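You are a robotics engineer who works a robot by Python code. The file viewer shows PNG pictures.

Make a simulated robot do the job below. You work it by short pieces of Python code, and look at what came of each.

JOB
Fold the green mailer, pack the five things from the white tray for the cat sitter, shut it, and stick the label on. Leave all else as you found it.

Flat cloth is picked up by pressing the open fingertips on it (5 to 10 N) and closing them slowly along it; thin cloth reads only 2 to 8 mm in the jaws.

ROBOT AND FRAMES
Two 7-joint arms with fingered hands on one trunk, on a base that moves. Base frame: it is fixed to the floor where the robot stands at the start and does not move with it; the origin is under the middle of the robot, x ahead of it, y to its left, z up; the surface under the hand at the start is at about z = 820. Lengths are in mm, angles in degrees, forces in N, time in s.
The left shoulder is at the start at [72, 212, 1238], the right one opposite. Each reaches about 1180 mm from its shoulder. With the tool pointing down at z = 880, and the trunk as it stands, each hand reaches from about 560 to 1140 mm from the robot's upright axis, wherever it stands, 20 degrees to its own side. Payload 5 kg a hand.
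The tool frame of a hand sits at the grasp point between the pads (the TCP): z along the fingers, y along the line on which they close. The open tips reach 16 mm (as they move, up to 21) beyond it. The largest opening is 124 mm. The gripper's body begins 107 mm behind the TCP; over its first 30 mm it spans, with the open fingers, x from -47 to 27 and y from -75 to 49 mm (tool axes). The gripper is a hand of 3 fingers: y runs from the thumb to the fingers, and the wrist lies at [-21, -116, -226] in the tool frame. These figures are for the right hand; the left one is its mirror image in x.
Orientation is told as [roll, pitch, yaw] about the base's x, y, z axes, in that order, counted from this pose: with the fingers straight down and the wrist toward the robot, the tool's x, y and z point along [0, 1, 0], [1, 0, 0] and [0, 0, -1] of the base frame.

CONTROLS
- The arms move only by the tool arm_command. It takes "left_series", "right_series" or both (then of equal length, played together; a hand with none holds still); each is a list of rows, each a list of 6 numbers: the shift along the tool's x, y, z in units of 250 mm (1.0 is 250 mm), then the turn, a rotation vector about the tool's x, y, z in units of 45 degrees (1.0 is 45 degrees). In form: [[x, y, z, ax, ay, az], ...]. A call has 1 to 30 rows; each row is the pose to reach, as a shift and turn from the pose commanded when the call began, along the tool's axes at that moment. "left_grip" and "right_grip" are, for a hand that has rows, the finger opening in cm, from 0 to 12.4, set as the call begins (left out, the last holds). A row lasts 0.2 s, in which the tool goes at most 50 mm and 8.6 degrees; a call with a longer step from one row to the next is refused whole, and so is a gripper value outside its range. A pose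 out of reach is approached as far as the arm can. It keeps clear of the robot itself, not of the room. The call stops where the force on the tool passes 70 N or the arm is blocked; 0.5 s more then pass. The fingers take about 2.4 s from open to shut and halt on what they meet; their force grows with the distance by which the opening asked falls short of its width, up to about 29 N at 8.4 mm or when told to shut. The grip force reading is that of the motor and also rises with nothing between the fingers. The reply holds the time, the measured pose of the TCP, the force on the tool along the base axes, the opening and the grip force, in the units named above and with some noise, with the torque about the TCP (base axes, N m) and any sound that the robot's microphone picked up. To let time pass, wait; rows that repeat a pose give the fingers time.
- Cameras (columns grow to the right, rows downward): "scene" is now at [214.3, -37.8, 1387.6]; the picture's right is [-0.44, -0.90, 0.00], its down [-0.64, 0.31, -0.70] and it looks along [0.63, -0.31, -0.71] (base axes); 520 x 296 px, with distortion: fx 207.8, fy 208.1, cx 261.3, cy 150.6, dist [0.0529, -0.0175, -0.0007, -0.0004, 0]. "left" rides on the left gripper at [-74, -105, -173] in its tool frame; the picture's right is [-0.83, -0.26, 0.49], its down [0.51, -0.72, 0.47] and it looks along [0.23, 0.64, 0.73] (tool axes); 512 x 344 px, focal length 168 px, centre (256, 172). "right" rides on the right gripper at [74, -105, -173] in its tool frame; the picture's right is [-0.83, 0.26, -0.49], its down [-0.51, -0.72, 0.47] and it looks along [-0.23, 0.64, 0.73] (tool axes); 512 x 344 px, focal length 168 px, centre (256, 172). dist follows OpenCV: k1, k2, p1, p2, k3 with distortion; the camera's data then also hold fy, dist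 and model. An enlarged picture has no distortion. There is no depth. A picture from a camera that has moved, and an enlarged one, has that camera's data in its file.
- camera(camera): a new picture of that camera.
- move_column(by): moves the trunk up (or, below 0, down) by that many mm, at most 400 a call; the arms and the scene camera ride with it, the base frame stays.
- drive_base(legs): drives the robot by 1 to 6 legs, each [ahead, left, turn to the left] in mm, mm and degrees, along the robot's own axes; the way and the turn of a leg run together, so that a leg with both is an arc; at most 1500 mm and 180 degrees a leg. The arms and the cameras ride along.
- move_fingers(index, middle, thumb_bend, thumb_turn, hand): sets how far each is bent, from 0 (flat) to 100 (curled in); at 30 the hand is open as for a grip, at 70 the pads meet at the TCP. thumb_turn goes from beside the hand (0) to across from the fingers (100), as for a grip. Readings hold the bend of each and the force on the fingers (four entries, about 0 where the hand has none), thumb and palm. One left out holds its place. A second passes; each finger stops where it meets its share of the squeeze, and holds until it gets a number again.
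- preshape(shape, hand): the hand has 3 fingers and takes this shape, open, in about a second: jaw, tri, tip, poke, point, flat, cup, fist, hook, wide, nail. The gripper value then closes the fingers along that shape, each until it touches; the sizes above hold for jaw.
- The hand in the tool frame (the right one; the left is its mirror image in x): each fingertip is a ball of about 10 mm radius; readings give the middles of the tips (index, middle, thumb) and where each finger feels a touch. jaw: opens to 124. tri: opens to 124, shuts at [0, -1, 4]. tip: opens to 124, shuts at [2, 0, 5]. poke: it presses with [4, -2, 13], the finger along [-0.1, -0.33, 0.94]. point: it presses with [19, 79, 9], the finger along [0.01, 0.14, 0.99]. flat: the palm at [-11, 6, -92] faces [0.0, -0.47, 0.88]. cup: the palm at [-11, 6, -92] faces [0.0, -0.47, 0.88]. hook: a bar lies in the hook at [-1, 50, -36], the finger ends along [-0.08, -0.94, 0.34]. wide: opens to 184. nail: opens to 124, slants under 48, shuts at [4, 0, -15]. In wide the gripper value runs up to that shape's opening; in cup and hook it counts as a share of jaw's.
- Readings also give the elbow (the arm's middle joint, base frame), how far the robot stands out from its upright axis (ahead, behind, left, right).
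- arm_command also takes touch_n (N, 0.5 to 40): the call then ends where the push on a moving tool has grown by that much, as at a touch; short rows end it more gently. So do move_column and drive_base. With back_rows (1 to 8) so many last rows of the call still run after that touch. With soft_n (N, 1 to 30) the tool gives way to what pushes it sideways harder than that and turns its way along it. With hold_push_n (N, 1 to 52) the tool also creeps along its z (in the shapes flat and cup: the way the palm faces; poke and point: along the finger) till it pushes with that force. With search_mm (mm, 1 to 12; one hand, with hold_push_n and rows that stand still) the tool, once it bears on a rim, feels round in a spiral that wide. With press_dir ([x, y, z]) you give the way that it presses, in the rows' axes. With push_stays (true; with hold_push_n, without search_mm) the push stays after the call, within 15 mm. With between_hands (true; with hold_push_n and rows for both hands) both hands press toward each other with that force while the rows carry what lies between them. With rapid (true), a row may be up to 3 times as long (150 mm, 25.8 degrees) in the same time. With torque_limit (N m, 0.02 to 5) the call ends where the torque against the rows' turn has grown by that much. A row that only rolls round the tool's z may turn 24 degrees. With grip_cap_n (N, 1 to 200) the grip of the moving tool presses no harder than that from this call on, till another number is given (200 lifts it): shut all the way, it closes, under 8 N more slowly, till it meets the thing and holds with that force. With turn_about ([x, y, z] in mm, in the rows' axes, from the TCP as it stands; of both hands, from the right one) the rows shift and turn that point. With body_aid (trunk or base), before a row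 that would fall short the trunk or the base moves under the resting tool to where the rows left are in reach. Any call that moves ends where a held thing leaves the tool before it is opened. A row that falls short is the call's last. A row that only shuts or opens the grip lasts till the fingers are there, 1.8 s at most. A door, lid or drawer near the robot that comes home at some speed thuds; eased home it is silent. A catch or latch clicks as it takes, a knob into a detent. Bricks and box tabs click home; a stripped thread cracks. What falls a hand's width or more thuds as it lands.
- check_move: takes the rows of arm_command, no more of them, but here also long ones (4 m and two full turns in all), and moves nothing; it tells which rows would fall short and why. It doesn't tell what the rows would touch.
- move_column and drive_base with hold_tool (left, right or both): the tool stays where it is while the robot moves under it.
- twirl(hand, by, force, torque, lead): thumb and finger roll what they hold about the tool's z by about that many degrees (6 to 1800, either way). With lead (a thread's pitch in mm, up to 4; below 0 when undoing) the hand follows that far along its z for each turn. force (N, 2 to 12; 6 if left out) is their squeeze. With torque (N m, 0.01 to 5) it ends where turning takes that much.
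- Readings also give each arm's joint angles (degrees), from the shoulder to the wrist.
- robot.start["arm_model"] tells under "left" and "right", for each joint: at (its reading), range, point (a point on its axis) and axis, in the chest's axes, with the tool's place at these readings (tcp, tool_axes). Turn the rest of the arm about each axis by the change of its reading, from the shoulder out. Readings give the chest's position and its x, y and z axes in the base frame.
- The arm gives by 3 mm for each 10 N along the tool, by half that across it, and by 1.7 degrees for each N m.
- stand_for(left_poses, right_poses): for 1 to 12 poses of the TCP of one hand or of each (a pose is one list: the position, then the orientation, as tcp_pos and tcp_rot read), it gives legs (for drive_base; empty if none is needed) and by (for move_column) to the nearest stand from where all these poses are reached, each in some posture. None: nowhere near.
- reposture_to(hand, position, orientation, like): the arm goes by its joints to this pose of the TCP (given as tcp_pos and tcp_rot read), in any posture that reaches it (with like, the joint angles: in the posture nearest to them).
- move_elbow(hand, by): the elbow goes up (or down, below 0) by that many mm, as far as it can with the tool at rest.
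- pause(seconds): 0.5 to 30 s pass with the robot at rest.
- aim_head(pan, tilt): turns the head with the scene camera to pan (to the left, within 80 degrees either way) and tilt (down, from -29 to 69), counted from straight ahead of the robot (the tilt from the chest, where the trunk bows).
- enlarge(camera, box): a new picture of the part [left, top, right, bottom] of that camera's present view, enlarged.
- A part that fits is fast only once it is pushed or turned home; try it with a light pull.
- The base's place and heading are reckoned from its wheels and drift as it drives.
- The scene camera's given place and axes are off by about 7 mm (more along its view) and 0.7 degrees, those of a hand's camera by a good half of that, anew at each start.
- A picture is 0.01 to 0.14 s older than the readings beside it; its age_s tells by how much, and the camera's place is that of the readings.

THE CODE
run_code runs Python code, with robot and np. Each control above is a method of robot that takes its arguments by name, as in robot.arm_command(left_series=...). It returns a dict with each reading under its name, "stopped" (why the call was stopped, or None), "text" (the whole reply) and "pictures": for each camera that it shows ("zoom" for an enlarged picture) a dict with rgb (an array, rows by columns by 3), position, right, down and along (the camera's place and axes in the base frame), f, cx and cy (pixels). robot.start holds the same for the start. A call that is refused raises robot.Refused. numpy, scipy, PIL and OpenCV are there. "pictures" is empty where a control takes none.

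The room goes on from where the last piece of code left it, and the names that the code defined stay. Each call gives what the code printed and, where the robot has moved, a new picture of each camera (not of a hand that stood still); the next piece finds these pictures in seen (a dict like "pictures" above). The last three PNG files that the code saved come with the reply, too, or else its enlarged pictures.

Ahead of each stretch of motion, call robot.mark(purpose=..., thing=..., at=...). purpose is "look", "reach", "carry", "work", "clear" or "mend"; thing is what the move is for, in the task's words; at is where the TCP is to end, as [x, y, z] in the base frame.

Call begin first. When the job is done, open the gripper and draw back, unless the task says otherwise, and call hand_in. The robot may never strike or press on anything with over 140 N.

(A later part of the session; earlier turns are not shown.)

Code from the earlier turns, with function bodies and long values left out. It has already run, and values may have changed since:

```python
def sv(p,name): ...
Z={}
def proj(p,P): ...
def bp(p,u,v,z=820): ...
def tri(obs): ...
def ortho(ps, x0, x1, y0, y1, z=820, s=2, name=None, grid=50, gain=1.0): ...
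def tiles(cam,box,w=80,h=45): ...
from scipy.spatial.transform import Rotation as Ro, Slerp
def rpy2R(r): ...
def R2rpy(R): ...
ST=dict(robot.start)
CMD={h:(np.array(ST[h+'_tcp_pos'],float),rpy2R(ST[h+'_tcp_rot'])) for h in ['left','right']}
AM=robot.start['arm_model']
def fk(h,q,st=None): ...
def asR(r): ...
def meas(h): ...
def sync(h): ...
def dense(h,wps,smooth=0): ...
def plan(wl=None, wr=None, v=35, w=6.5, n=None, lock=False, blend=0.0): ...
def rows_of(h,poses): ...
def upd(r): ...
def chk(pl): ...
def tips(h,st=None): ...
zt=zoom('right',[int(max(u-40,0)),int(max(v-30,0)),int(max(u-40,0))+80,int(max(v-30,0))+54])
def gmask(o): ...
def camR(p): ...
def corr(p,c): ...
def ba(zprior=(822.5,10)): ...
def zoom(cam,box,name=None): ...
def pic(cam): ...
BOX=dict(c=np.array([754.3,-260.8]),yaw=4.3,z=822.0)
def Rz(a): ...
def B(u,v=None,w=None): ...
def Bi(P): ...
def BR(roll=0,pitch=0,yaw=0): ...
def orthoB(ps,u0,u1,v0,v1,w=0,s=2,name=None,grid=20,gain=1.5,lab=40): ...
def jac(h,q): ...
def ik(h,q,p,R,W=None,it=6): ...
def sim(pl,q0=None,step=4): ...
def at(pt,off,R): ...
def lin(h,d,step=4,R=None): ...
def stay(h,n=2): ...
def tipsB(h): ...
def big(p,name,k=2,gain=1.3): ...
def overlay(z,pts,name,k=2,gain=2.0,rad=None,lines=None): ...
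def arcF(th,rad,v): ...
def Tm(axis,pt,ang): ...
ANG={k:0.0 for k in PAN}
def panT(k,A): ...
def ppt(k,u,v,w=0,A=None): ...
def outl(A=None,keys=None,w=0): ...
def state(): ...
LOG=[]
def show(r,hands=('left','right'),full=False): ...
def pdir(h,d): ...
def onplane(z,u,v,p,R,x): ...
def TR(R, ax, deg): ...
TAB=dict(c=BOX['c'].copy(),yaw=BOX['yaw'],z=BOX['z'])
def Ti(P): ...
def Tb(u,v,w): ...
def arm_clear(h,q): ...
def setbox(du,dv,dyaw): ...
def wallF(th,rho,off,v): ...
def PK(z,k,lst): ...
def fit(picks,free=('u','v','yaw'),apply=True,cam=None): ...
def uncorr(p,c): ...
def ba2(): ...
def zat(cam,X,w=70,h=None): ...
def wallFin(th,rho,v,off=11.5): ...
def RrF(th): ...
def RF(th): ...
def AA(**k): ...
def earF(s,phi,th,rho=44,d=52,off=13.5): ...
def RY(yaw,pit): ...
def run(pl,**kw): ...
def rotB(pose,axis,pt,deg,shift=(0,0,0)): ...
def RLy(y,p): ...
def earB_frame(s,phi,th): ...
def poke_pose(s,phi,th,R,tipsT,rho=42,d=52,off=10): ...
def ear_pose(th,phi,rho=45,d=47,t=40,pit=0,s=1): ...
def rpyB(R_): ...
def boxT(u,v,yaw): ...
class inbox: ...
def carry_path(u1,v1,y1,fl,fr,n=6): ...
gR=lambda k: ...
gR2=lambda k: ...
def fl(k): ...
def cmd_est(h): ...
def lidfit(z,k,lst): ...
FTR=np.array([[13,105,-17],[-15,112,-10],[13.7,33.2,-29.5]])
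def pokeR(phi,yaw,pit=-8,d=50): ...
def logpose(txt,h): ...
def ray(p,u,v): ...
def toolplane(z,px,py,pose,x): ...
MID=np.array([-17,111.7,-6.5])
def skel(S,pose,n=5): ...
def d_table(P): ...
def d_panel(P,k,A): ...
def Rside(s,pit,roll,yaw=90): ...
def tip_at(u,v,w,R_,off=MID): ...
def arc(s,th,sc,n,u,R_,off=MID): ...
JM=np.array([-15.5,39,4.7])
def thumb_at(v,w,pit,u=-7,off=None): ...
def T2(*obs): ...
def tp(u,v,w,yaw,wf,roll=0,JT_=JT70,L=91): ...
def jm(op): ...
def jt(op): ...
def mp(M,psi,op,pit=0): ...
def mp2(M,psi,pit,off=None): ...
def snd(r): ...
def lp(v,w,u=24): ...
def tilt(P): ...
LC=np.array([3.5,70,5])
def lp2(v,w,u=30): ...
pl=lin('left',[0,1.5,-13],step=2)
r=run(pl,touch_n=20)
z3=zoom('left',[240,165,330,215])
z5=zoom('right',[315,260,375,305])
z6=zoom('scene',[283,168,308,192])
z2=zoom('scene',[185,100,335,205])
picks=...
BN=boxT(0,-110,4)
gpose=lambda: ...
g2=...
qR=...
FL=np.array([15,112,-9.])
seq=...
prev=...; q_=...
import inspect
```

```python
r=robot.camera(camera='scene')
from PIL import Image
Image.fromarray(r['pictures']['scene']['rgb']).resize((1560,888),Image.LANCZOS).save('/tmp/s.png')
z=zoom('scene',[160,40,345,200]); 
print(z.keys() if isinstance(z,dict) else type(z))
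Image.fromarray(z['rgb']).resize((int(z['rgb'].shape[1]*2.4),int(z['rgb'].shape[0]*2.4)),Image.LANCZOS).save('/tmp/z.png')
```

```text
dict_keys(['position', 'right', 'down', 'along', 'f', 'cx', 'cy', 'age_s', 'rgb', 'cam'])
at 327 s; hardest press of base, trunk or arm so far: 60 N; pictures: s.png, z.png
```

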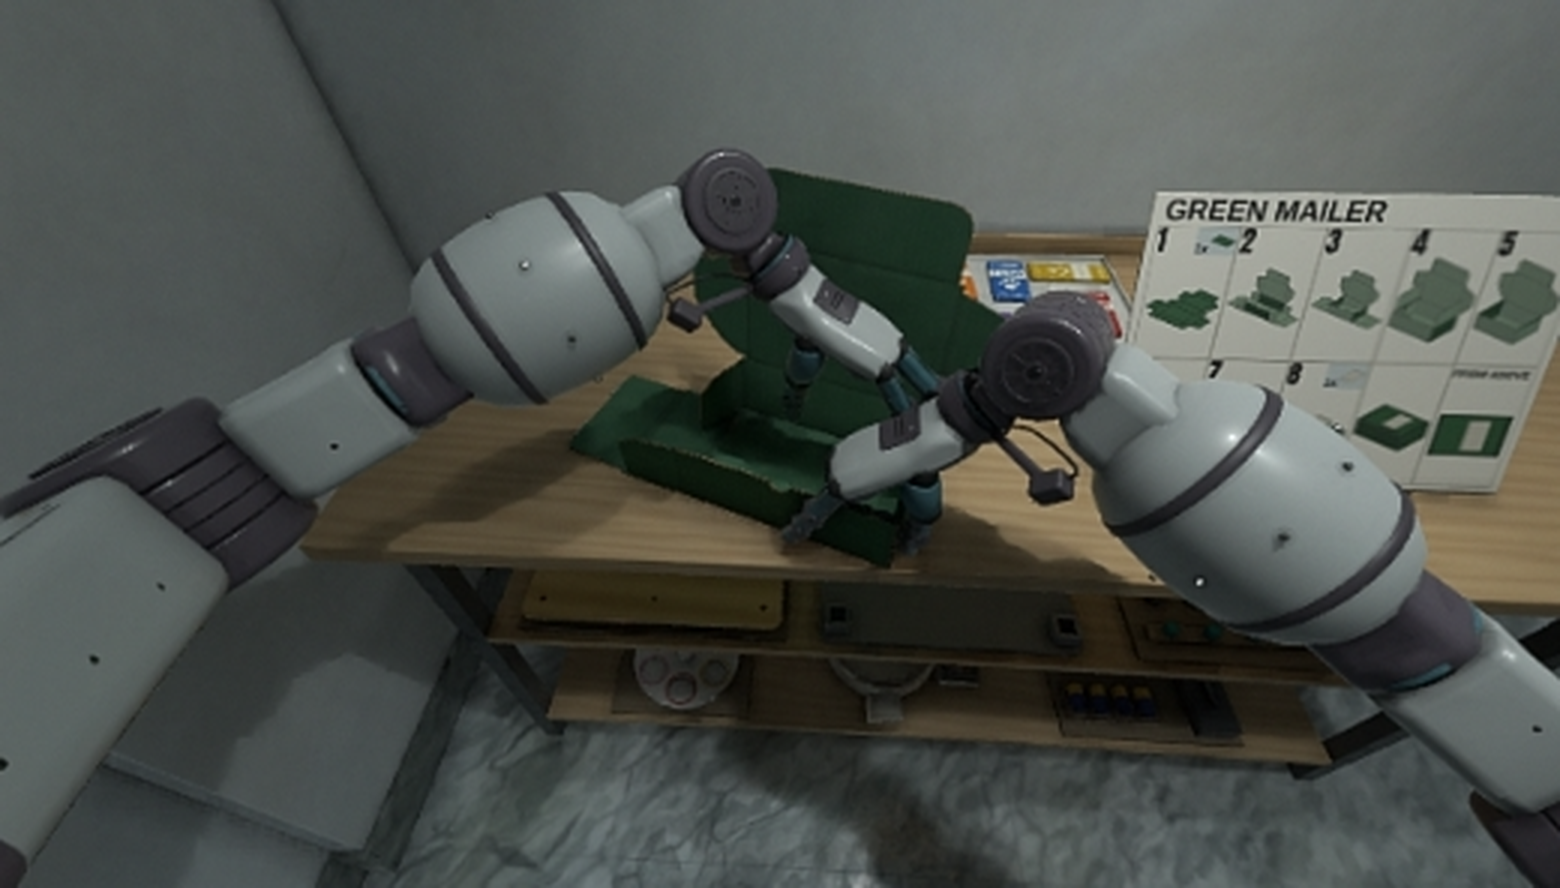

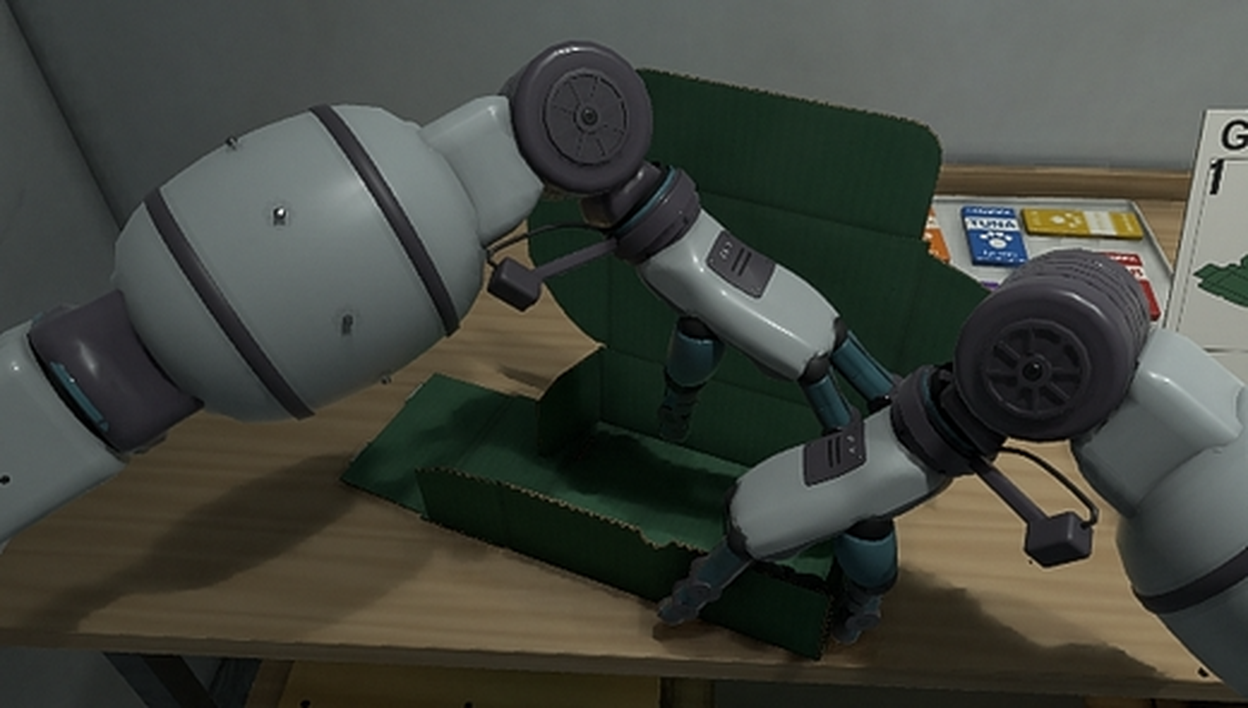

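```python
import linecache
ks=[k for k in linecache.cache.keys() if not k.startswith('/usr') and 'site-packages' not in k]
print(len(ks),ks[:5],ks[-5:])
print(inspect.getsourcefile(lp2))
```

```text
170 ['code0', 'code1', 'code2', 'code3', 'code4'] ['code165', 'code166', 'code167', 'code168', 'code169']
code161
at 327 s; hardest press of base, trunk or arm so far: 60 N; pictures: none, as the robot has not moved
```

```python
src={int(k[4:]):''.join(linecache.cache[k][2]) for k in ks if k.startswith('code')}
mv=[i for i in sorted(src) if ('run(' in src[i] or 'move_fingers' in src[i] or 'robot.arm_command' in src[i]) and 'robot.mark' in src[i]]
import re
def cl(s): return '\n'.join(l for l in s.split('\n') if not ('overlay' in l or 'zoom(' in l))
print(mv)
for i in mv:
    if 100<=i<=118: print('#####',i); print(cl(src[i])[:1500])
```

```text
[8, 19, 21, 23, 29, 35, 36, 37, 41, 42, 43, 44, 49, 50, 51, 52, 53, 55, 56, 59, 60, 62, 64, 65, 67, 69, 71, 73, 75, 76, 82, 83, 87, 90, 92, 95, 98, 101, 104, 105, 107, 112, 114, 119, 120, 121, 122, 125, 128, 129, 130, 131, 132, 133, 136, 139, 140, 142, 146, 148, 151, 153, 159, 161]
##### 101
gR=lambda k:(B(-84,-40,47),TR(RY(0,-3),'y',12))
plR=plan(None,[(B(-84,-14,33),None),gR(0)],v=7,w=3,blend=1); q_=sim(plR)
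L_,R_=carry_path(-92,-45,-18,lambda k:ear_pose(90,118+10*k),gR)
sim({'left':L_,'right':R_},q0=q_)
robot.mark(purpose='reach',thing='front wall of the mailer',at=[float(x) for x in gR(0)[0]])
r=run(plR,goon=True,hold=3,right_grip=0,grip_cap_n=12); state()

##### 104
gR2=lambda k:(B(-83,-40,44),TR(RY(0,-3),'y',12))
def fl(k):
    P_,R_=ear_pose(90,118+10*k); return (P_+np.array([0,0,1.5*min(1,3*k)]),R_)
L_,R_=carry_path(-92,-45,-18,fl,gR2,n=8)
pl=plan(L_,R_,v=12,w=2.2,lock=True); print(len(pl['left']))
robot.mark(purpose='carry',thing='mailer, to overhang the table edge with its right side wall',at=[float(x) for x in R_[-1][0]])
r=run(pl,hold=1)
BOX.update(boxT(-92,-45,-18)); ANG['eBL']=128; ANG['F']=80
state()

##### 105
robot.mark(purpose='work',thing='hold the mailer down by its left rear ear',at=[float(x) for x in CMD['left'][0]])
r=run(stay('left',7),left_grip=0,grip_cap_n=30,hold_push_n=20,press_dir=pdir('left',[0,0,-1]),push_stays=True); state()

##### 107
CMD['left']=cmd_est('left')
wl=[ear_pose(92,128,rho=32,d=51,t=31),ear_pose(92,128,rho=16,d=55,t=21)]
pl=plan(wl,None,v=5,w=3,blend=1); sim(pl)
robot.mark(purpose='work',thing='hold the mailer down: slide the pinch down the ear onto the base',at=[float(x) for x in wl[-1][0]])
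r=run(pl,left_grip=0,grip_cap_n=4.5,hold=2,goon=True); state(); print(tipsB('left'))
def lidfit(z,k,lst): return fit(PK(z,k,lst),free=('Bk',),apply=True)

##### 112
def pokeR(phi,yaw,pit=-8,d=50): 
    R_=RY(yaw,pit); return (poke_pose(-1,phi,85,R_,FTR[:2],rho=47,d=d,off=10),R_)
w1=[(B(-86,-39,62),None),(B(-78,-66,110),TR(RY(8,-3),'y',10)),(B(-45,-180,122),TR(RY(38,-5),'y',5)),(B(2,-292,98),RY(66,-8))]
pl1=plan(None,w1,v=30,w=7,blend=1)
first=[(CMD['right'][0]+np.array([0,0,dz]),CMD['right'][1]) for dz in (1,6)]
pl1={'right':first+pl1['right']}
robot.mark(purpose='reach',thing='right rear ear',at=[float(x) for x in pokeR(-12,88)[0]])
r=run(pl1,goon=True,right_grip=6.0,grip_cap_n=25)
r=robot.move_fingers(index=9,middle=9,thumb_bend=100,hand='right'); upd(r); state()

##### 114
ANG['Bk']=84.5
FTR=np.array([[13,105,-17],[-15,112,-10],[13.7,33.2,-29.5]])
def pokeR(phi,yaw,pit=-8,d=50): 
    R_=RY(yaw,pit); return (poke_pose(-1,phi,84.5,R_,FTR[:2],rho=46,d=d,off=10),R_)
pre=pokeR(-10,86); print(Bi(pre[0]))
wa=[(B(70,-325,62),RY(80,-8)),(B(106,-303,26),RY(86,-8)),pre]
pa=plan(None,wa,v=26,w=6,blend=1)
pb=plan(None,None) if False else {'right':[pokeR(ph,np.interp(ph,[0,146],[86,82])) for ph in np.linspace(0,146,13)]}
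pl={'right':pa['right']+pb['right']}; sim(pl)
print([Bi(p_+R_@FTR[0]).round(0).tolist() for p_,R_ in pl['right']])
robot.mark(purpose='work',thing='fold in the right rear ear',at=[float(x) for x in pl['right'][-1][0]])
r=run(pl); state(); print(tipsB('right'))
at 327 s; hardest press of base, trunk or arm so far: 60 N; pictures: none, as the robot has not moved
```

```python
for i in mv:
    if 134<=i<=170: print('#####',i); print(cl(src[i])[:900])
```

```text
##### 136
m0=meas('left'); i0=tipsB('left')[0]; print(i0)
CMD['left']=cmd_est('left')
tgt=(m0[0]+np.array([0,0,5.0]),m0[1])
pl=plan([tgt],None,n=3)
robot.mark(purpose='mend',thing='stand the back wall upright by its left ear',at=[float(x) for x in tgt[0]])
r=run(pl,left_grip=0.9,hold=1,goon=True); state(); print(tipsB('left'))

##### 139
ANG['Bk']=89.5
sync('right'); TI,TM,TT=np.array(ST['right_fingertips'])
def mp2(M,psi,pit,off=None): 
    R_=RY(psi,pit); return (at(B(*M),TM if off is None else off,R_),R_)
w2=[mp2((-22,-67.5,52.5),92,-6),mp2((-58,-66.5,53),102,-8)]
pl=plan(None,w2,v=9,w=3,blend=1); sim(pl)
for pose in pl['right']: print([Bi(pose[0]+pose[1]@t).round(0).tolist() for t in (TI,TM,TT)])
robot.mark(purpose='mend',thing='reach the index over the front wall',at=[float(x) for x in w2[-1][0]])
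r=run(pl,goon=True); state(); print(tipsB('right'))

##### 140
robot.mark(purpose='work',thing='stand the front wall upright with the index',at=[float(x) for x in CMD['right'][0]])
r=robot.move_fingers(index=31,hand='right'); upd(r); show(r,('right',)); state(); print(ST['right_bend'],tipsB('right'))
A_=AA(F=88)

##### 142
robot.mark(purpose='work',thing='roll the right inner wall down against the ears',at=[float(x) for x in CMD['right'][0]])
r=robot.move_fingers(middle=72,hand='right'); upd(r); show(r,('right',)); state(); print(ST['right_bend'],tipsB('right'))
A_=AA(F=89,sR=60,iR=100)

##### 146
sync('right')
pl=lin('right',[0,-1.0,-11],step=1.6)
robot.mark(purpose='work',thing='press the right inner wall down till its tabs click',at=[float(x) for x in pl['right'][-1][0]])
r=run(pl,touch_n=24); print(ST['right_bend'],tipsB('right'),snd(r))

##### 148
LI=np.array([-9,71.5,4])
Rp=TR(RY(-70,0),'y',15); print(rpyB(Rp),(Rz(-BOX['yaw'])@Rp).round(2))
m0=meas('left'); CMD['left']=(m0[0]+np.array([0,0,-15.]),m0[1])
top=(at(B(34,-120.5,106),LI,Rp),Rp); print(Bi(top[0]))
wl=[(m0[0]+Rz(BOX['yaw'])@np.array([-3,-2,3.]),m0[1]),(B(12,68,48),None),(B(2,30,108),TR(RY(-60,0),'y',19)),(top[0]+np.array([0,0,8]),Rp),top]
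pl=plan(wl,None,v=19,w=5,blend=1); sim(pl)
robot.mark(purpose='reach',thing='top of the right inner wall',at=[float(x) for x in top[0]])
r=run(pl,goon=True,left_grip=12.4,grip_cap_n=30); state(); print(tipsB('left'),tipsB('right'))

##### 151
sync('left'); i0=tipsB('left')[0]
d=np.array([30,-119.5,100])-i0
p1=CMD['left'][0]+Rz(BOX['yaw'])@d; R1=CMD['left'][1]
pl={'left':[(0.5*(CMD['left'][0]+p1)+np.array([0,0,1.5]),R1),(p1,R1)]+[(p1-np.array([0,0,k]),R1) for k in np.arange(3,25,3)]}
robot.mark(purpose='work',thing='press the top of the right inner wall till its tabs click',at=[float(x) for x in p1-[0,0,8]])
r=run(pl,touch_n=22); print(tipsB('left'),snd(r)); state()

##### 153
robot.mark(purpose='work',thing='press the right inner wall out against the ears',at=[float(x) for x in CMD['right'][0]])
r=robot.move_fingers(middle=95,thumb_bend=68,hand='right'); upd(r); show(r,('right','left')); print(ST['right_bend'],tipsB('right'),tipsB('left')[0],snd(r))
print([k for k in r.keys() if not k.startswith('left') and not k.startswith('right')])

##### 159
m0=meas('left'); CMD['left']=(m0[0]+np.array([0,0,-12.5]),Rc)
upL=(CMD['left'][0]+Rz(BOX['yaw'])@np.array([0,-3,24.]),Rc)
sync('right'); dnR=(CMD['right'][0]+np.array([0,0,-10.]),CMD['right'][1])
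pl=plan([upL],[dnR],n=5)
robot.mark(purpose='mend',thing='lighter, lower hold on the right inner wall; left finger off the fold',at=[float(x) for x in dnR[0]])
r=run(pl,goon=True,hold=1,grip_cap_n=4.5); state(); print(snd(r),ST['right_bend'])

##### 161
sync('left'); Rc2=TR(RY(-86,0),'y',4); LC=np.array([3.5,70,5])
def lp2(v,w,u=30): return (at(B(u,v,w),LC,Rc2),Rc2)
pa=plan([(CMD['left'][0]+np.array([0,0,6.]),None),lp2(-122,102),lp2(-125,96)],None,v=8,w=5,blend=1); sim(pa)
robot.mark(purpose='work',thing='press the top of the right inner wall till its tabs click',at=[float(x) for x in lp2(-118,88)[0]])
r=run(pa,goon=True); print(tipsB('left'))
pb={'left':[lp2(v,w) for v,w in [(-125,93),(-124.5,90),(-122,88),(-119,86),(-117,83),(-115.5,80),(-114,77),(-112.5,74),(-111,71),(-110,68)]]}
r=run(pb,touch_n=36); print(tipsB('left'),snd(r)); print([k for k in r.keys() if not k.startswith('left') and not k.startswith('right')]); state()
at 327 s; hardest press of base, trunk or arm so far: 60 N; pictures: none, as the robot has not moved
```

```python
Mm=np.diag([1.,-1,1]); Mx=np.diag([-1.,1,1])
def mir(pose):
    Q=Rz(BOX['yaw']); return (B(Mm@Bi(pose[0])),Q@Mm@Q.T@pose[1]@Mx)
MIDR=np.array([-17,111.7,-6.5]); FTL=FTR*[-1,1,1]
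def pokeF(phi,yaw,th=90,rho=46,d=50,off=10,pit=-8,tipsT=None):
    R_=RY(yaw,pit); T=panT('eFL',AA(F=th,eFL=phi)); Rb=Rz(-BOX['yaw'])@R_; q=((FTL[:2] if tipsT is None else tipsT)@Rb.T)@T[:3,:3]
    o=np.array([-77-rho,121+d,0.])-q.mean(0); o[2]=-off-2-q[:,2].max()
    return (B(T[:3,:3]@o+T[:3,3]),R_)
def left_seq(y0=-70,y1=-80):
    Rin=Rside(-1,-12,10,96)
    poke=[pokeF(ph,np.interp(ph,[0,146],[y0,y1])) for ph in np.linspace(-10,146,14)]
    wA=[mir(x) for x in [tip_at(-30,-160,52,RY(82,-8)),tip_at(-30,-258,42,Rside(-1,-10,4,90)),tip_at(-46,-314,16,Rside(-1,-12,9,95)),tip_at(-53,-312,-10,Rin),tip_at(-53,-292,-30,Rin),tip_at(-53,-270,-41,Rin)]]
    wB=[mir(x) for x in [arc(-1,10,144,31,-53,Rin),arc(-1,22,143,23,-47,Rside(-1,-14,10,96)),arc(-1,38,141,15,-20,Rside(-1,-17,6,94)),arc(-1,55,138,11.5,8,Rside(-1,-20,2,90))]]
    wC=[mir(x) for x in [(B(-7,-245,98),RY(90,-21)),tip_at(8,-128,128,RY(90,-22),JM),tip_at(8,-82,106,RY(90,-24),JM),(B(0,-121,40),RY(90,0))]]
    return poke,wA,wB,wC
gF=lambda k=0,w=44:(B(-80,-25,w),TR(RY(0,0),'y',12))
for v0 in (-70,-110,-150):
    print('--- v0',v0)
    L_,R_=carry_path(-92,v0,18,None,gF,n=8)
    qr=sim(plan(None,[(meas('right')[0]+[0,0,80],None),(gF()[0]+[0,0,60],gF()[1]),gF()]+R_,v=25,w=6))
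    with inbox(boxT(-92,v0,18)):
        poke,wA,wB,wC=left_seq()
        q=sim(plan([(meas('left')[0]+[0,0,50],None),(poke[0][0]+[0,0,70],poke[0][1]),poke[0]],None,v=25))
        for s_ in (poke,wA,wB,wC): q=sim({'left':s_},q0=q)
        pr=[(B(-60,-10,110),TR(RY(30,0),'y',8)),(B(0,30,110),TR(RY(60,0),'y',0)),mir((at(B(30,-120,88),LC,TR(RY(-86,0),'y',4)),TR(RY(-86,0),'y',4)))]
        sim({'right':pr},q0=qr)
print(AM['left']['range'])
```

```text
--- v0 -70
right n 31 q [ 56.  40. -40. 128.  38. -79.  44.] elbow [-482. -558.   96.] wrist [-250. -219.  260.] {'table': 133, 'wall': 664, 'card': 232} err 0.3
left n 19 q [ 58.  82. -62. 141.  49. -33.  17.] elbow [-620.  623.  340.] wrist [-387.  264.  224.] {'table': 166, 'wall': -48, 'card': 393} err 11.4
left n 14 q [ 69.  67. -62. 125.  74. -41. -10.] elbow [-528.  581.  269.] wrist [-250.  240.  224.] {'table': 155, 'wall': -45, 'card': 643} err 0.2
left n 6 q [ 57.  84. -66. 116. 123. -29. -88.] elbow [-631.  626.  352.] wrist [-305.  424.  129.] {'table': 91, 'wall': -54, 'card': 715} err 0.2
left n 4 q [ 66.  82. -59. 116. 129. -38. -72.] elbow [-609.  623.  352.] wrist [-239.  409.  233.] {'table': 119, 'wall': -52, 'card': 798} err 0.0
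left n 4 q [ 92.  54. -79. 114.  84. -52. -17.] elbow [-403.  520.  295.] wrist [-145.  162.  266.] {'table': 180, 'wall': -30, 'card': 545} err 0.1
right n 3 q [ 83.  27. -55.  98.  86. -81. -47.] elbow [-314. -461.  190.] wrist [ -54. -126.  319.] {'table': 139, 'wall': 711, 'card': 197} err 0.0
--- v0 -110
right n 31 q [ 54.  44. -37. 128.  42. -76.  41.] elbow [-505. -589.  112.] wrist [-250. -259.  260.] {'table': 133, 'wall': 664, 'card': 232} err 0.3
left n 18 q [ 64.  76. -69. 143.  42. -38.  24.] elbow [-587.  610.  310.] wrist [-387.  224.  224.] {'table': 166, 'wall': -36, 'card': 393} err 25.2
left n 14 q [ 76.  64. -70. 126.  67. -41.  -2.] elbow [-494.  566.  268.] wrist [-250.  200.  224.] {'table': 155, 'wall': -35, 'card': 607} err 0.2
left n 6 q [ 67.  82. -76. 119. 115. -26. -79.] elbow [-612.  622.  343.] wrist [-305.  384.  129.] {'table': 91, 'wall': -53, 'card': 679} err 0.1
left n 4 q [ 76.  80. -69. 119. 124. -34. -65.] elbow [-588.  618.  348.] wrist [-239.  369.  233.] {'table': 119, 'wall': -49, 'card': 760} err 0.0
left n 4 q [100.  51. -89. 114.  82. -47. -11.] elbow [-369.  500.  322.] wrist [-145.  122.  266.] {'table': 180, 'wall': -22, 'card': 509} err 0.1
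right n 3 q [ 82.  31. -54.  99.  87. -82. -49.] elbow [-329. -489.  191.] wrist [ -54. -166.  319.] {'table': 148, 'wall': 751, 'card': 189} err 0.3
--- v0 -150
right n 31 q [ 51.  49. -34. 128.  46. -73.  39.] elbow [-528. -619.  132.] wrist [-250. -299.  260.] {'table': 133, 'wall': 664, 'card': 232} err 0.3
left n 17 q [ 71.  71. -75. 143.  36. -43.  31.] elbow [-547.  593.  285.] wrist [-387.  184.  224.] {'table': 166, 'wall': -19, 'card': 393} err 32.3
left n 14 q [ 83.  60. -78. 127.  61. -41.   6.] elbow [-457.  548.  271.] wrist [-250.  160.  224.] {'table': 155, 'wall': -20, 'card': 571} err 0.2
left n 6 q [ 76.  79. -86. 121. 106. -23. -68.] elbow [-588.  616.  336.] wrist [-305.  344.  129.] {'table': 91, 'wall': -50, 'card': 643} err 0.1
left n 4 q [ 85.  77. -79. 121. 118. -30. -58.] elbow [-561.  611.  347.] wrist [-239.  329.  233.] {'table': 119, 'wall': -44, 'card': 723} err 0.0
left n 4 q [107.  46. -97. 113.  81. -43.  -5.] elbow [-335.  472.  352.] wrist [-145.   82.  266.] {'table': 180, 'wall': -12, 'card': 472} err 0.1
right n 3 q [ 81.  34. -51. 100.  89. -83. -52.] elbow [-345. -515.  192.] wrist [ -54. -206.  319.] {'table': 158, 'wall': 791, 'card': 185} err 0.3
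[[-66.0, 170.0], [-23.0, 147.0], [-147.0, 147.0], [2.0, 144.0], [-164.0, 164.0], [-115.0, 115.0], [-172.0, 172.0]]
at 327 s; hardest press of base, trunk or arm so far: 60 N; pictures: none, as the robot has not moved
```

```python
print(list(Z.keys()))
import os,glob
print([ (k,Z[k]['cam'],Z[k]['rgb'].shape,np.round(Ti(Z[k]['position'])).tolist()) for k in Z])
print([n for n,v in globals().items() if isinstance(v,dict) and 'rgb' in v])
zt=zoom('scene',[305,70,395,130]); big(zt,'a',2,1.2)
for t in LOG[-40:]:
    m=re.search(r'right_elbow: (\[.*?\])',t); m2=re.search(r'right_tcp_pos: (\[.*?\])',t); m3=re.search(r'right_joint angles: (\[.*?\])',t)
    print(Ti(eval(m.group(1))).round(0),Ti(eval(m2.group(1))).round(0),m3.group(1))
```

```text
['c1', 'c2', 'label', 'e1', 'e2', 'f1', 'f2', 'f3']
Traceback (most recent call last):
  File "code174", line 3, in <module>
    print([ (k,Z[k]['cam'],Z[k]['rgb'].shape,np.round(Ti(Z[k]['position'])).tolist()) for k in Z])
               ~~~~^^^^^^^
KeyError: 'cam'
at 327 s; hardest press of base, trunk or arm so far: 60 N; pictures: none, as the robot has not moved
```

```python
print([ (k,Z[k]['rgb'].shape,np.round(Ti(Z[k]['position'])).tolist()) for k in Z])
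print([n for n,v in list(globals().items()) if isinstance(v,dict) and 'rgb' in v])
zt=zoom('scene',[305,70,395,130]); big(zt,'a',2,1.2)
for t in LOG[-30:]:
    m=re.search(r'right_elbow: (\[.*?\])',t); m2=re.search(r'right_tcp_pos: (\[.*?\])',t); m3=re.search(r'right_joint angles: (\[.*?\])',t)
    print(Ti(eval(m.group(1))).round(0),Ti(eval(m2.group(1))).round(0),m3.group(1))
```

```text
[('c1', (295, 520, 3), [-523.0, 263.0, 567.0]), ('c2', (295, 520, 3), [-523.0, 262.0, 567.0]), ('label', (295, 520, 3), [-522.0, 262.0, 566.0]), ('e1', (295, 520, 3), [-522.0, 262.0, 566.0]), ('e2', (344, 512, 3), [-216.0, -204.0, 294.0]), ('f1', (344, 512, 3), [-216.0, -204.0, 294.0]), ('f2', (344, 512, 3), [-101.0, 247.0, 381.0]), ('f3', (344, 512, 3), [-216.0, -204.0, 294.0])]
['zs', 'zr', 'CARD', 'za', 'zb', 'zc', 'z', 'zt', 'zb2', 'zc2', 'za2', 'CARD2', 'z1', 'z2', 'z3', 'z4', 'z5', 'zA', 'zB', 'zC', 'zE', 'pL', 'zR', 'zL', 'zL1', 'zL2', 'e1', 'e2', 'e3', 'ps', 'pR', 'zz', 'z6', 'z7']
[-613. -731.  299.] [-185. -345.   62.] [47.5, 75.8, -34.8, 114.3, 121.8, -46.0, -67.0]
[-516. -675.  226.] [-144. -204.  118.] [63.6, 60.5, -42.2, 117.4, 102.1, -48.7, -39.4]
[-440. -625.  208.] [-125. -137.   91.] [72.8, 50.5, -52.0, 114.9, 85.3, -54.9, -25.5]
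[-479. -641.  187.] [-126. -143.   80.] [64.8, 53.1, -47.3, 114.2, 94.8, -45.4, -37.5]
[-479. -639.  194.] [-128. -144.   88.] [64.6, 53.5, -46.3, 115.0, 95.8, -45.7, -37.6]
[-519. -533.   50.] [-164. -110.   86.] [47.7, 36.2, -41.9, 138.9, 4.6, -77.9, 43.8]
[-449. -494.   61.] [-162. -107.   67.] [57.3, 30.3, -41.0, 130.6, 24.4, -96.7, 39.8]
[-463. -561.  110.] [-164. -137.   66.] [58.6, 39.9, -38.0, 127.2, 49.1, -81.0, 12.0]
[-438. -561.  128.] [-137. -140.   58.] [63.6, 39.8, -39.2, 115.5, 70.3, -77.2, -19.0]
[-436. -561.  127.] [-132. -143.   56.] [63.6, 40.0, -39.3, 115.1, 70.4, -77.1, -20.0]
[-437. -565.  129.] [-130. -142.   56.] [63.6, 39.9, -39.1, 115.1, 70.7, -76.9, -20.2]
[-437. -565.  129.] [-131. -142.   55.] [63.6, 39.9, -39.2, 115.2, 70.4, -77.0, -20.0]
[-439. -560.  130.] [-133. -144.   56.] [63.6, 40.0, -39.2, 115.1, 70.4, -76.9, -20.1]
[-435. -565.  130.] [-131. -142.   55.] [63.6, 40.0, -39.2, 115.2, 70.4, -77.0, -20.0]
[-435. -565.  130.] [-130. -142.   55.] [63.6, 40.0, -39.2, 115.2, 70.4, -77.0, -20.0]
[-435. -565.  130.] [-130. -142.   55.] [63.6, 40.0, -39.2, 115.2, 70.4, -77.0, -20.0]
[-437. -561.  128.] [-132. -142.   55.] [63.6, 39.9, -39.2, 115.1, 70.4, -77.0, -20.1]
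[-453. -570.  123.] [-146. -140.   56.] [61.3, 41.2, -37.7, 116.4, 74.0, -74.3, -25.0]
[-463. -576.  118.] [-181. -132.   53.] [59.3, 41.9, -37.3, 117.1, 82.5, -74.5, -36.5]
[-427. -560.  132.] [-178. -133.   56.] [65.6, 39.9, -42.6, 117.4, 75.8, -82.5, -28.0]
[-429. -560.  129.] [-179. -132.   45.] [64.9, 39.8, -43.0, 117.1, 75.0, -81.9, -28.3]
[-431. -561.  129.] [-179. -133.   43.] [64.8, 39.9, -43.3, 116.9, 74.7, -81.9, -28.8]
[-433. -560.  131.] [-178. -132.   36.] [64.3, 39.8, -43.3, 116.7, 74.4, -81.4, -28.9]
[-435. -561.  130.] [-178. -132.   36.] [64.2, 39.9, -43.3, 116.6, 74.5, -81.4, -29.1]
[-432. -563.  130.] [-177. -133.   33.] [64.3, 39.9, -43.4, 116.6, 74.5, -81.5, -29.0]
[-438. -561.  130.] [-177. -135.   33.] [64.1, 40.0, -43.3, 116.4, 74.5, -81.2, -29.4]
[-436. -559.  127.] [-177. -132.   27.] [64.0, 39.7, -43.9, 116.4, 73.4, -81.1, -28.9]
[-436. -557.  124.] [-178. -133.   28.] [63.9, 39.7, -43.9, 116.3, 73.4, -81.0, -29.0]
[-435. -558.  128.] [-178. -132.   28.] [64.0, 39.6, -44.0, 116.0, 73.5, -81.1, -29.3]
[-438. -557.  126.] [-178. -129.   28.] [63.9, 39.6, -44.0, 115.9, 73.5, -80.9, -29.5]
at 329 s; hardest press of base, trunk or arm so far: 60 N; pictures: a.png
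```

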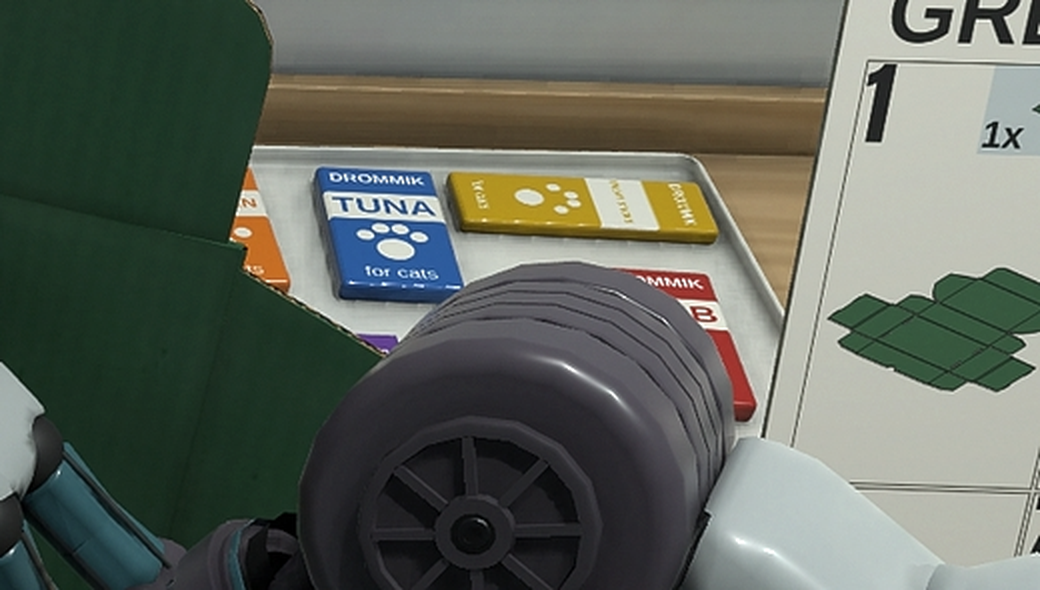

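```python
def BP(z,k,pts,w): return [Ti(bp(z,(x-k/2)/k,(y-k/2)/k,822+w)).round(0).tolist() for x,y in pts]
print('tuna',BP(zt,2,[(315,168),(430,170),(465,290),(338,290)],12))
print('yellow',BP(zt,2,[(447,173),(705,183),(720,232),(457,222)],12))
print('red',BP(zt,2,[(620,268),(710,272),(757,405)],12))
print('orange',BP(zt,2,[(250,168),(290,280)],12),'purple',BP(zt,2,[(397,337)],15))
print('tray',BP(zt,2,[(255,147),(698,153),(783,320)],12))
print('card edge',BP(zt,2,[(790,445)],0))
for n in ['zs','za','zb','zc','za2','zb2','zc2','zA','zB','zC','zE','ps']:
    v=globals()[n]; print(n,Ti(v['position']).round(0),np.round(v['along'],2),round(v['f']))
Image.fromarray(robot.start['pictures']['scene']['rgb']).resize((1560,888),Image.LANCZOS).save('b.png')
```

```text
tuna [[378.0, -337.0, 12.0], [379.0, -393.0, 12.0], [277.0, -389.0, 12.0], [274.0, -331.0, 12.0]]
yellow [[376.0, -401.0, 12.0], [374.0, -525.0, 12.0], [331.0, -520.0, 12.0], [333.0, -397.0, 12.0]]
red [[299.0, -465.0, 12.0], [298.0, -506.0, 12.0], [198.0, -497.0, 12.0]]
orange [[376.0, -305.0, 12.0], [281.0, -310.0, 12.0]] purple [[235.0, -350.0, 15.0]]
tray [[396.0, -310.0, 12.0], [401.0, -529.0, 12.0], [261.0, -528.0, 12.0]]
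card edge [[186.0, -513.0, 0.0]]
zs [-522.  262.  566.] [ 0.63 -0.31 -0.71] 3129
za [-129.  -55.  375.] [ 0.67  0.13 -0.73] 769
zb [-129.  -55.  375.] [ 0.67  0.13 -0.73] 824
zc [-225.  -87.  291.] [ 0.66 -0.21 -0.73] 461
za2 [-132.  -52.  376.] [ 0.67  0.13 -0.73] 769
zb2 [-132.  -52.  376.] [ 0.67  0.13 -0.73] 824
zc2 [-232.  -83.  298.] [ 0.65 -0.21 -0.73] 461
zA [-76. 134. 189.] [ 0.47 -0.48 -0.73] 192
zB [-230.    4.  195.] [ 0.61 -0.19 -0.77] 304
zC [-541.  -57.  562.] [ 0.66  0.09 -0.75] 1182
zE [-543.  -59.  564.] [ 0.66  0.08 -0.75] 390
ps [-541.  -59.  564.] [ 0.66  0.08 -0.75] 208
at 329 s; hardest press of base, trunk or arm so far: 60 N; pictures: b.png
```

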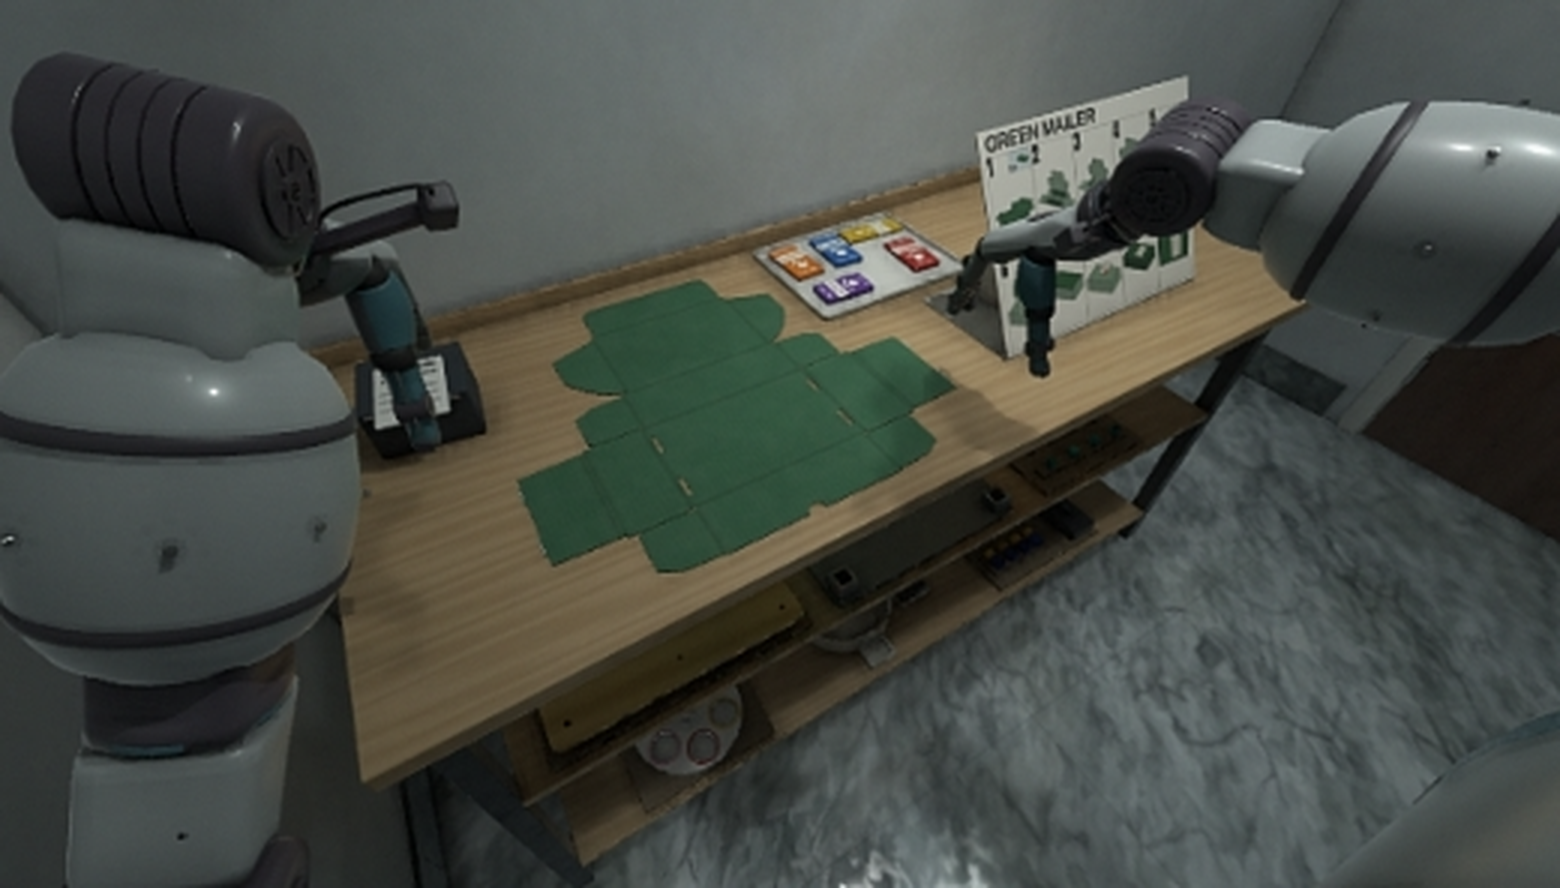

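```python
import contextlib
@contextlib.contextmanager
def shifted(du,dv):
    d=Tb(du,dv,0)-Tb(0,0,0); c0=ST['chest position']; cm=dict(CMD)
    ST['chest position']=list(np.array(c0)+d)
    for h in CMD: CMD[h]=(CMD[h][0]+d,CMD[h][1])
    try: yield d
    finally: ST['chest position']=c0; CMD.update(cm)
for du,dv,v0 in ((0,-150,-90),(-60,-150,-90),(-60,-150,-130)):
  with shifted(du,dv) as d:
    print('--- shift',du,dv,'v0',v0)
    L_,R_=carry_path(-92,v0,18,None,gF,n=8)
    qr=sim(plan(None,[(CMD['right'][0]+[0,0,80],None),(gF()[0]+[0,0,60],gF()[1]),gF()]+R_,v=25,w=6))
    with inbox(boxT(-92,v0,18)):
        poke,wA,wB,wC=left_seq(-78,-84)
        q=sim(plan([(CMD['left'][0]+[0,0,50],None),(poke[0][0]+[0,0,70],poke[0][1]),poke[0]],None,v=25))
        for s_ in (poke,wA,wB,wC): q=sim({'left':s_},q0=q)
        pr=[(B(-60,-10,110),TR(RY(30,0),'y',8)),(B(0,30,110),TR(RY(60,0),'y',0)),mir((at(B(30,-120,88),LC,TR(RY(-86,0),'y',4)),TR(RY(-86,0),'y',4)))]
        sim({'right':pr},q0=qr)
```

```text
--- shift 0 -150 v0 -90
right n 30 q [105.  36. -99. 123.  38. -63.  86.] elbow [-292. -674.  332.] wrist [-250. -239.  260.] {'table': 104, 'wall': 664, 'card': 190} err 0.0
left n 23 q [ 56.  95. -61. 129. 109. -24. -49.] elbow [-676.  483.  436.] wrist [-357.  262.  224.] {'table': 166, 'wall': 94, 'card': 258} err 0.0
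left n 14 q [ 64.  78. -57. 117. 103. -41. -44.] elbow [-592.  465.  326.] wrist [-234.  226.  224.] {'table': 152, 'wall': 94, 'card': 624} err 0.3
left n 6 q [  52.   89.  -62.  104.  145.  -40. -112.] elbow [-655.  482.  390.] wrist [-305.  404.  129.] {'table': 91, 'wall': 94, 'card': 697} err 0.2
left n 4 q [ 59.  88. -53. 105. 146. -49. -91.] elbow [-644.  481.  390.] wrist [-239.  389.  233.] {'table': 119, 'wall': 94, 'card': 779} err 0.0
left n 4 q [ 84.  65. -68. 111.  94. -55. -35.] elbow [-485.  423.  301.] wrist [-145.  142.  266.] {'table': 180, 'wall': 102, 'card': 527} err 0.1
right n 3 q [ 118.   19. -103.   91.  114.  -45.  -46.] elbow [-226. -542.  419.] wrist [ -54. -146.  319.] {'table': 246, 'wall': 731, 'card': 201} err 0.1
--- shift -60 -150 v0 -90
right n 30 q [ 64.  23. -48. 115.  30. -83.  45.] elbow [-458. -583.   74.] wrist [-250. -239.  260.] {'table': 132, 'wall': 664, 'card': 240} err 0.0
left n 22 q [ 57.  88. -56. 122. 106. -31. -45.] elbow [-705.  481.  387.] wrist [-357.  262.  224.] {'table': 186, 'wall': 95, 'card': 287} err 0.0
left n 14 q [ 67.  71. -54. 109. 102. -47. -45.] elbow [-613.  446.  289.] wrist [-234.  226.  224.] {'table': 152, 'wall': 97, 'card': 624} err 0.3
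left n 6 q [  50.   82.  -53.   97.  136.  -46. -103.] elbow [-689.  474.  340.] wrist [-305.  404.  129.] {'table': 91, 'wall': 97, 'card': 697} err 0.1
left n 4 q [ 60.  79. -47.  97. 137. -54. -84.] elbow [-663.  469.  335.] wrist [-239.  389.  233.] {'table': 119, 'wall': 99, 'card': 779} err 0.0
left n 4 q [ 85.  59. -67. 102.  96. -58. -39.] elbow [-507.  397.  285.] wrist [-145.  142.  266.] {'table': 180, 'wall': 119, 'card': 527} err 0.1
right n 3 q [ 89.  11. -59.  79.  82. -79. -49.] elbow [-321. -483.  212.] wrist [ -54. -146.  319.] {'table': 155, 'wall': 731, 'card': 196} err 0.0
--- shift -60 -150 v0 -130
right n 30 q [ 63.  27. -46. 117.  33. -82.  43.] elbow [-473. -616.   79.] wrist [-250. -279.  260.] {'table': 134, 'wall': 664, 'card': 240} err 0.0
left n 21 q [ 58.  85. -56. 125.  96. -32. -34.] elbow [-690.  477.  364.] wrist [-357.  222.  224.] {'table': 185, 'wall': 97, 'card': 287} err 0.0
left n 14 q [ 67.  68. -55. 111.  96. -46. -39.] elbow [-596.  436.  274.] wrist [-234.  186.  224.] {'table': 152, 'wall': 100, 'card': 588} err 0.3
left n 6 q [ 50.  81. -53. 101. 131. -42. -98.] elbow [-685.  471.  331.] wrist [-305.  364.  129.] {'table': 91, 'wall': 97, 'card': 661} err 0.1
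left n 4 q [ 60.  78. -47. 101. 134. -51. -79.] elbow [-657.  466.  326.] wrist [-239.  349.  233.] {'table': 119, 'wall': 101, 'card': 742} err 0.0
left n 4 q [ 86.  56. -68. 103.  93. -58. -34.] elbow [-487.  382.  280.] wrist [-145.  102.  266.] {'table': 180, 'wall': 125, 'card': 490} err 0.1
right n 3 q [ 88.  15. -58.  82.  83. -80. -50.] elbow [-329. -515.  208.] wrist [ -54. -186.  319.] {'table': 159, 'wall': 771, 'card': 186} err 0.0
at 329 s; hardest press of base, trunk or arm so far: 60 N; pictures: none, as the robot has not moved
```

```python
mL=meas('left'); mR=meas('right')
CMD['left']=(mL[0]+np.array([0,0,-25.]),TR(RY(-86,0),'y',4)); CMD['right']=(mR[0]+np.array([0,0,-4.5]),cmd_est('right')[1])
up=lambda h,dz:(CMD[h][0]+np.array([0,0,dz]),CMD[h][1])
L1=[up('left',d) for d in (3,8,15,26,45)]; R1_=[up('right',d) for d in (2,10,32,60,80)]
c0=dict(CMD); CMD['left']=L1[-1]; CMD['right']=R1_[-1]
g0=(B(-81,-25,44),TR(RY(0,0),'y',12))
pl2=plan([(B(12,20,128),TR(RY(-80,-2),'y',3)),(B(-10,125,150),RY(-62,-5))],
         [(B(-76,-80,116),TR(RY(65,0),'y',6)),(B(-81,-40,112),TR(RY(18,0),'y',11)),(g0[0]+np.array([0,0,42.]),g0[1]),g0],v=24,w=7.6,blend=1)
CMD.update(c0)
pl={'left':L1+pl2['left'],'right':R1_+pl2['right']}; sim(pl)
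for (p,R_) in pl['right'][4:]: print([Bi(p+R_@t).round(0).tolist() for t in (jm(60),jt(60))],end='; ')
dmin=min(np.linalg.norm((a[0]+a[1]@np.array(x))-(b[0]+b[1]@np.array(y))) for a,b in zip(pl['left'],pl['right']) for x in ([0,72,4],[0,-72,4],[0,37,-97],[-74,-105,-173],[0,-40,-130]) for y in ([0,40,4],[0,-40,4],[0,37,-97],[74,-105,-173],[0,-40,-130]))
print('hand-hand',dmin)
```

```text
left n 21 q [ 88.  46. -56.  99.  98. -71. -39.] elbow [-366.  475.  265.] wrist [-37. 196. 365.] {'table': 162, 'wall': 102, 'card': 366} err 0.3
right n 21 q [  57.   23.  -49.  128.    6. -108.   77.] elbow [-446. -430.   37.] wrist [-293.  -79.  260.] {'table': 123, 'wall': 663, 'card': 226} err 0.1
[[-67.0, -58.0, 97.0], [-60.0, -139.0, 103.0]]; [[-63.0, -55.0, 99.0], [-66.0, -136.0, 105.0]]; [[-59.0, -53.0, 102.0], [-72.0, -133.0, 106.0]]; [[-55.0, -52.0, 104.0], [-78.0, -129.0, 108.0]]; [[-51.0, -51.0, 106.0], [-84.0, -125.0, 110.0]]; [[-47.0, -50.0, 108.0], [-90.0, -119.0, 111.0]]; [[-44.0, -49.0, 109.0], [-96.0, -112.0, 112.0]]; [[-42.0, -47.0, 109.0], [-101.0, -103.0, 111.0]]; [[-40.0, -46.0, 108.0], [-106.0, -93.0, 111.0]]; [[-39.0, -44.0, 107.0], [-110.0, -83.0, 110.0]]; [[-38.0, -43.0, 106.0], [-114.0, -72.0, 110.0]]; [[-38.0, -42.0, 105.0], [-117.0, -61.0, 109.0]]; [[-39.0, -41.0, 100.0], [-120.0, -50.0, 105.0]]; [[-40.0, -40.0, 92.0], [-121.0, -39.0, 96.0]]; [[-41.0, -41.0, 78.0], [-121.0, -28.0, 83.0]]; [[-42.0, -39.0, 59.0], [-122.0, -25.0, 64.0]]; [[-42.0, -39.0, 36.0], [-122.0, -25.0, 41.0]]; hand-hand 72.3878922887146
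at 329 s; hardest press of base, trunk or arm so far: 60 N; pictures: none, as the robot has not moved
```

```python
robot.mark(purpose='reach',thing='front wall of the mailer',at=[float(x) for x in g0[0]])
r=run(pl,goon=True,right_grip=6.0,grip_cap_n=30); state(); print(snd(r),tipsB('right'))
z=zoom('scene',[160,40,345,200]); overlay(z,[],'b',2.4,1.3,lines=outl(ANG))
pL=pic('left'); overlay(pL,[],'c',2,1.8,lines=outl(ANG))
```

```text
!! off left 7.5 1.1
L B [-6.9, 131.7, 148.5] r [0.1, -5.0, -63.1] F [0.2, -0.3, -0.4] w 117.6 gf 0.0 ff [0.1, 0.0, 0.1, 0.1, 0.0, 0.0]
R B [-80.2, -28.7, 45.3] r [12.4, 0.4, -0.3] F [0.1, 0.5, -0.8] w 60.5 gf 0.1 ff [0.0, 0.0, 0.1, 0.0, 0.0, 0.1]
left B [ -6.9 131.7 148.5] rot [  0.1  -5.  -63.1] F [0.2, -0.3, -0.4] T [0.02, -0.01, 0.0] ff [0.1, 0.0, 0.1, 0.1, 0.0, 0.0] tips [[-8.6, 70.9, 3.3], [15.4, 71.0, 4.7], [0.2, -71.8, 1.7]] q [88.4, 46.1, -56.3, 97.8, 98.7, -71.4, -41.2]
right B [-80.2 -28.7  45.3] rot [12.4  0.4 -0.3] F [0.1, 0.5, -0.8] T [0.03, 0.0, 0.0] ff [0.0, 0.0, 0.1, 0.0, 0.0, 0.1] tips [[8.0, 39.1, 4.3], [-15.0, 40.9, 4.5], [-0.3, -41.0, 3.9]] q [56.1, 22.7, -48.4, 129.0, 6.1, -108.0, 77.3]
[] [[ -41.1  -20.1   42.5]
 [ -39.4  -42.6   37.4]
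 [-121.2  -27.9   41.7]]
at 336 s; hardest press of base, trunk or arm so far: 60 N; pictures: scene, right, left, b.png, c.png
```

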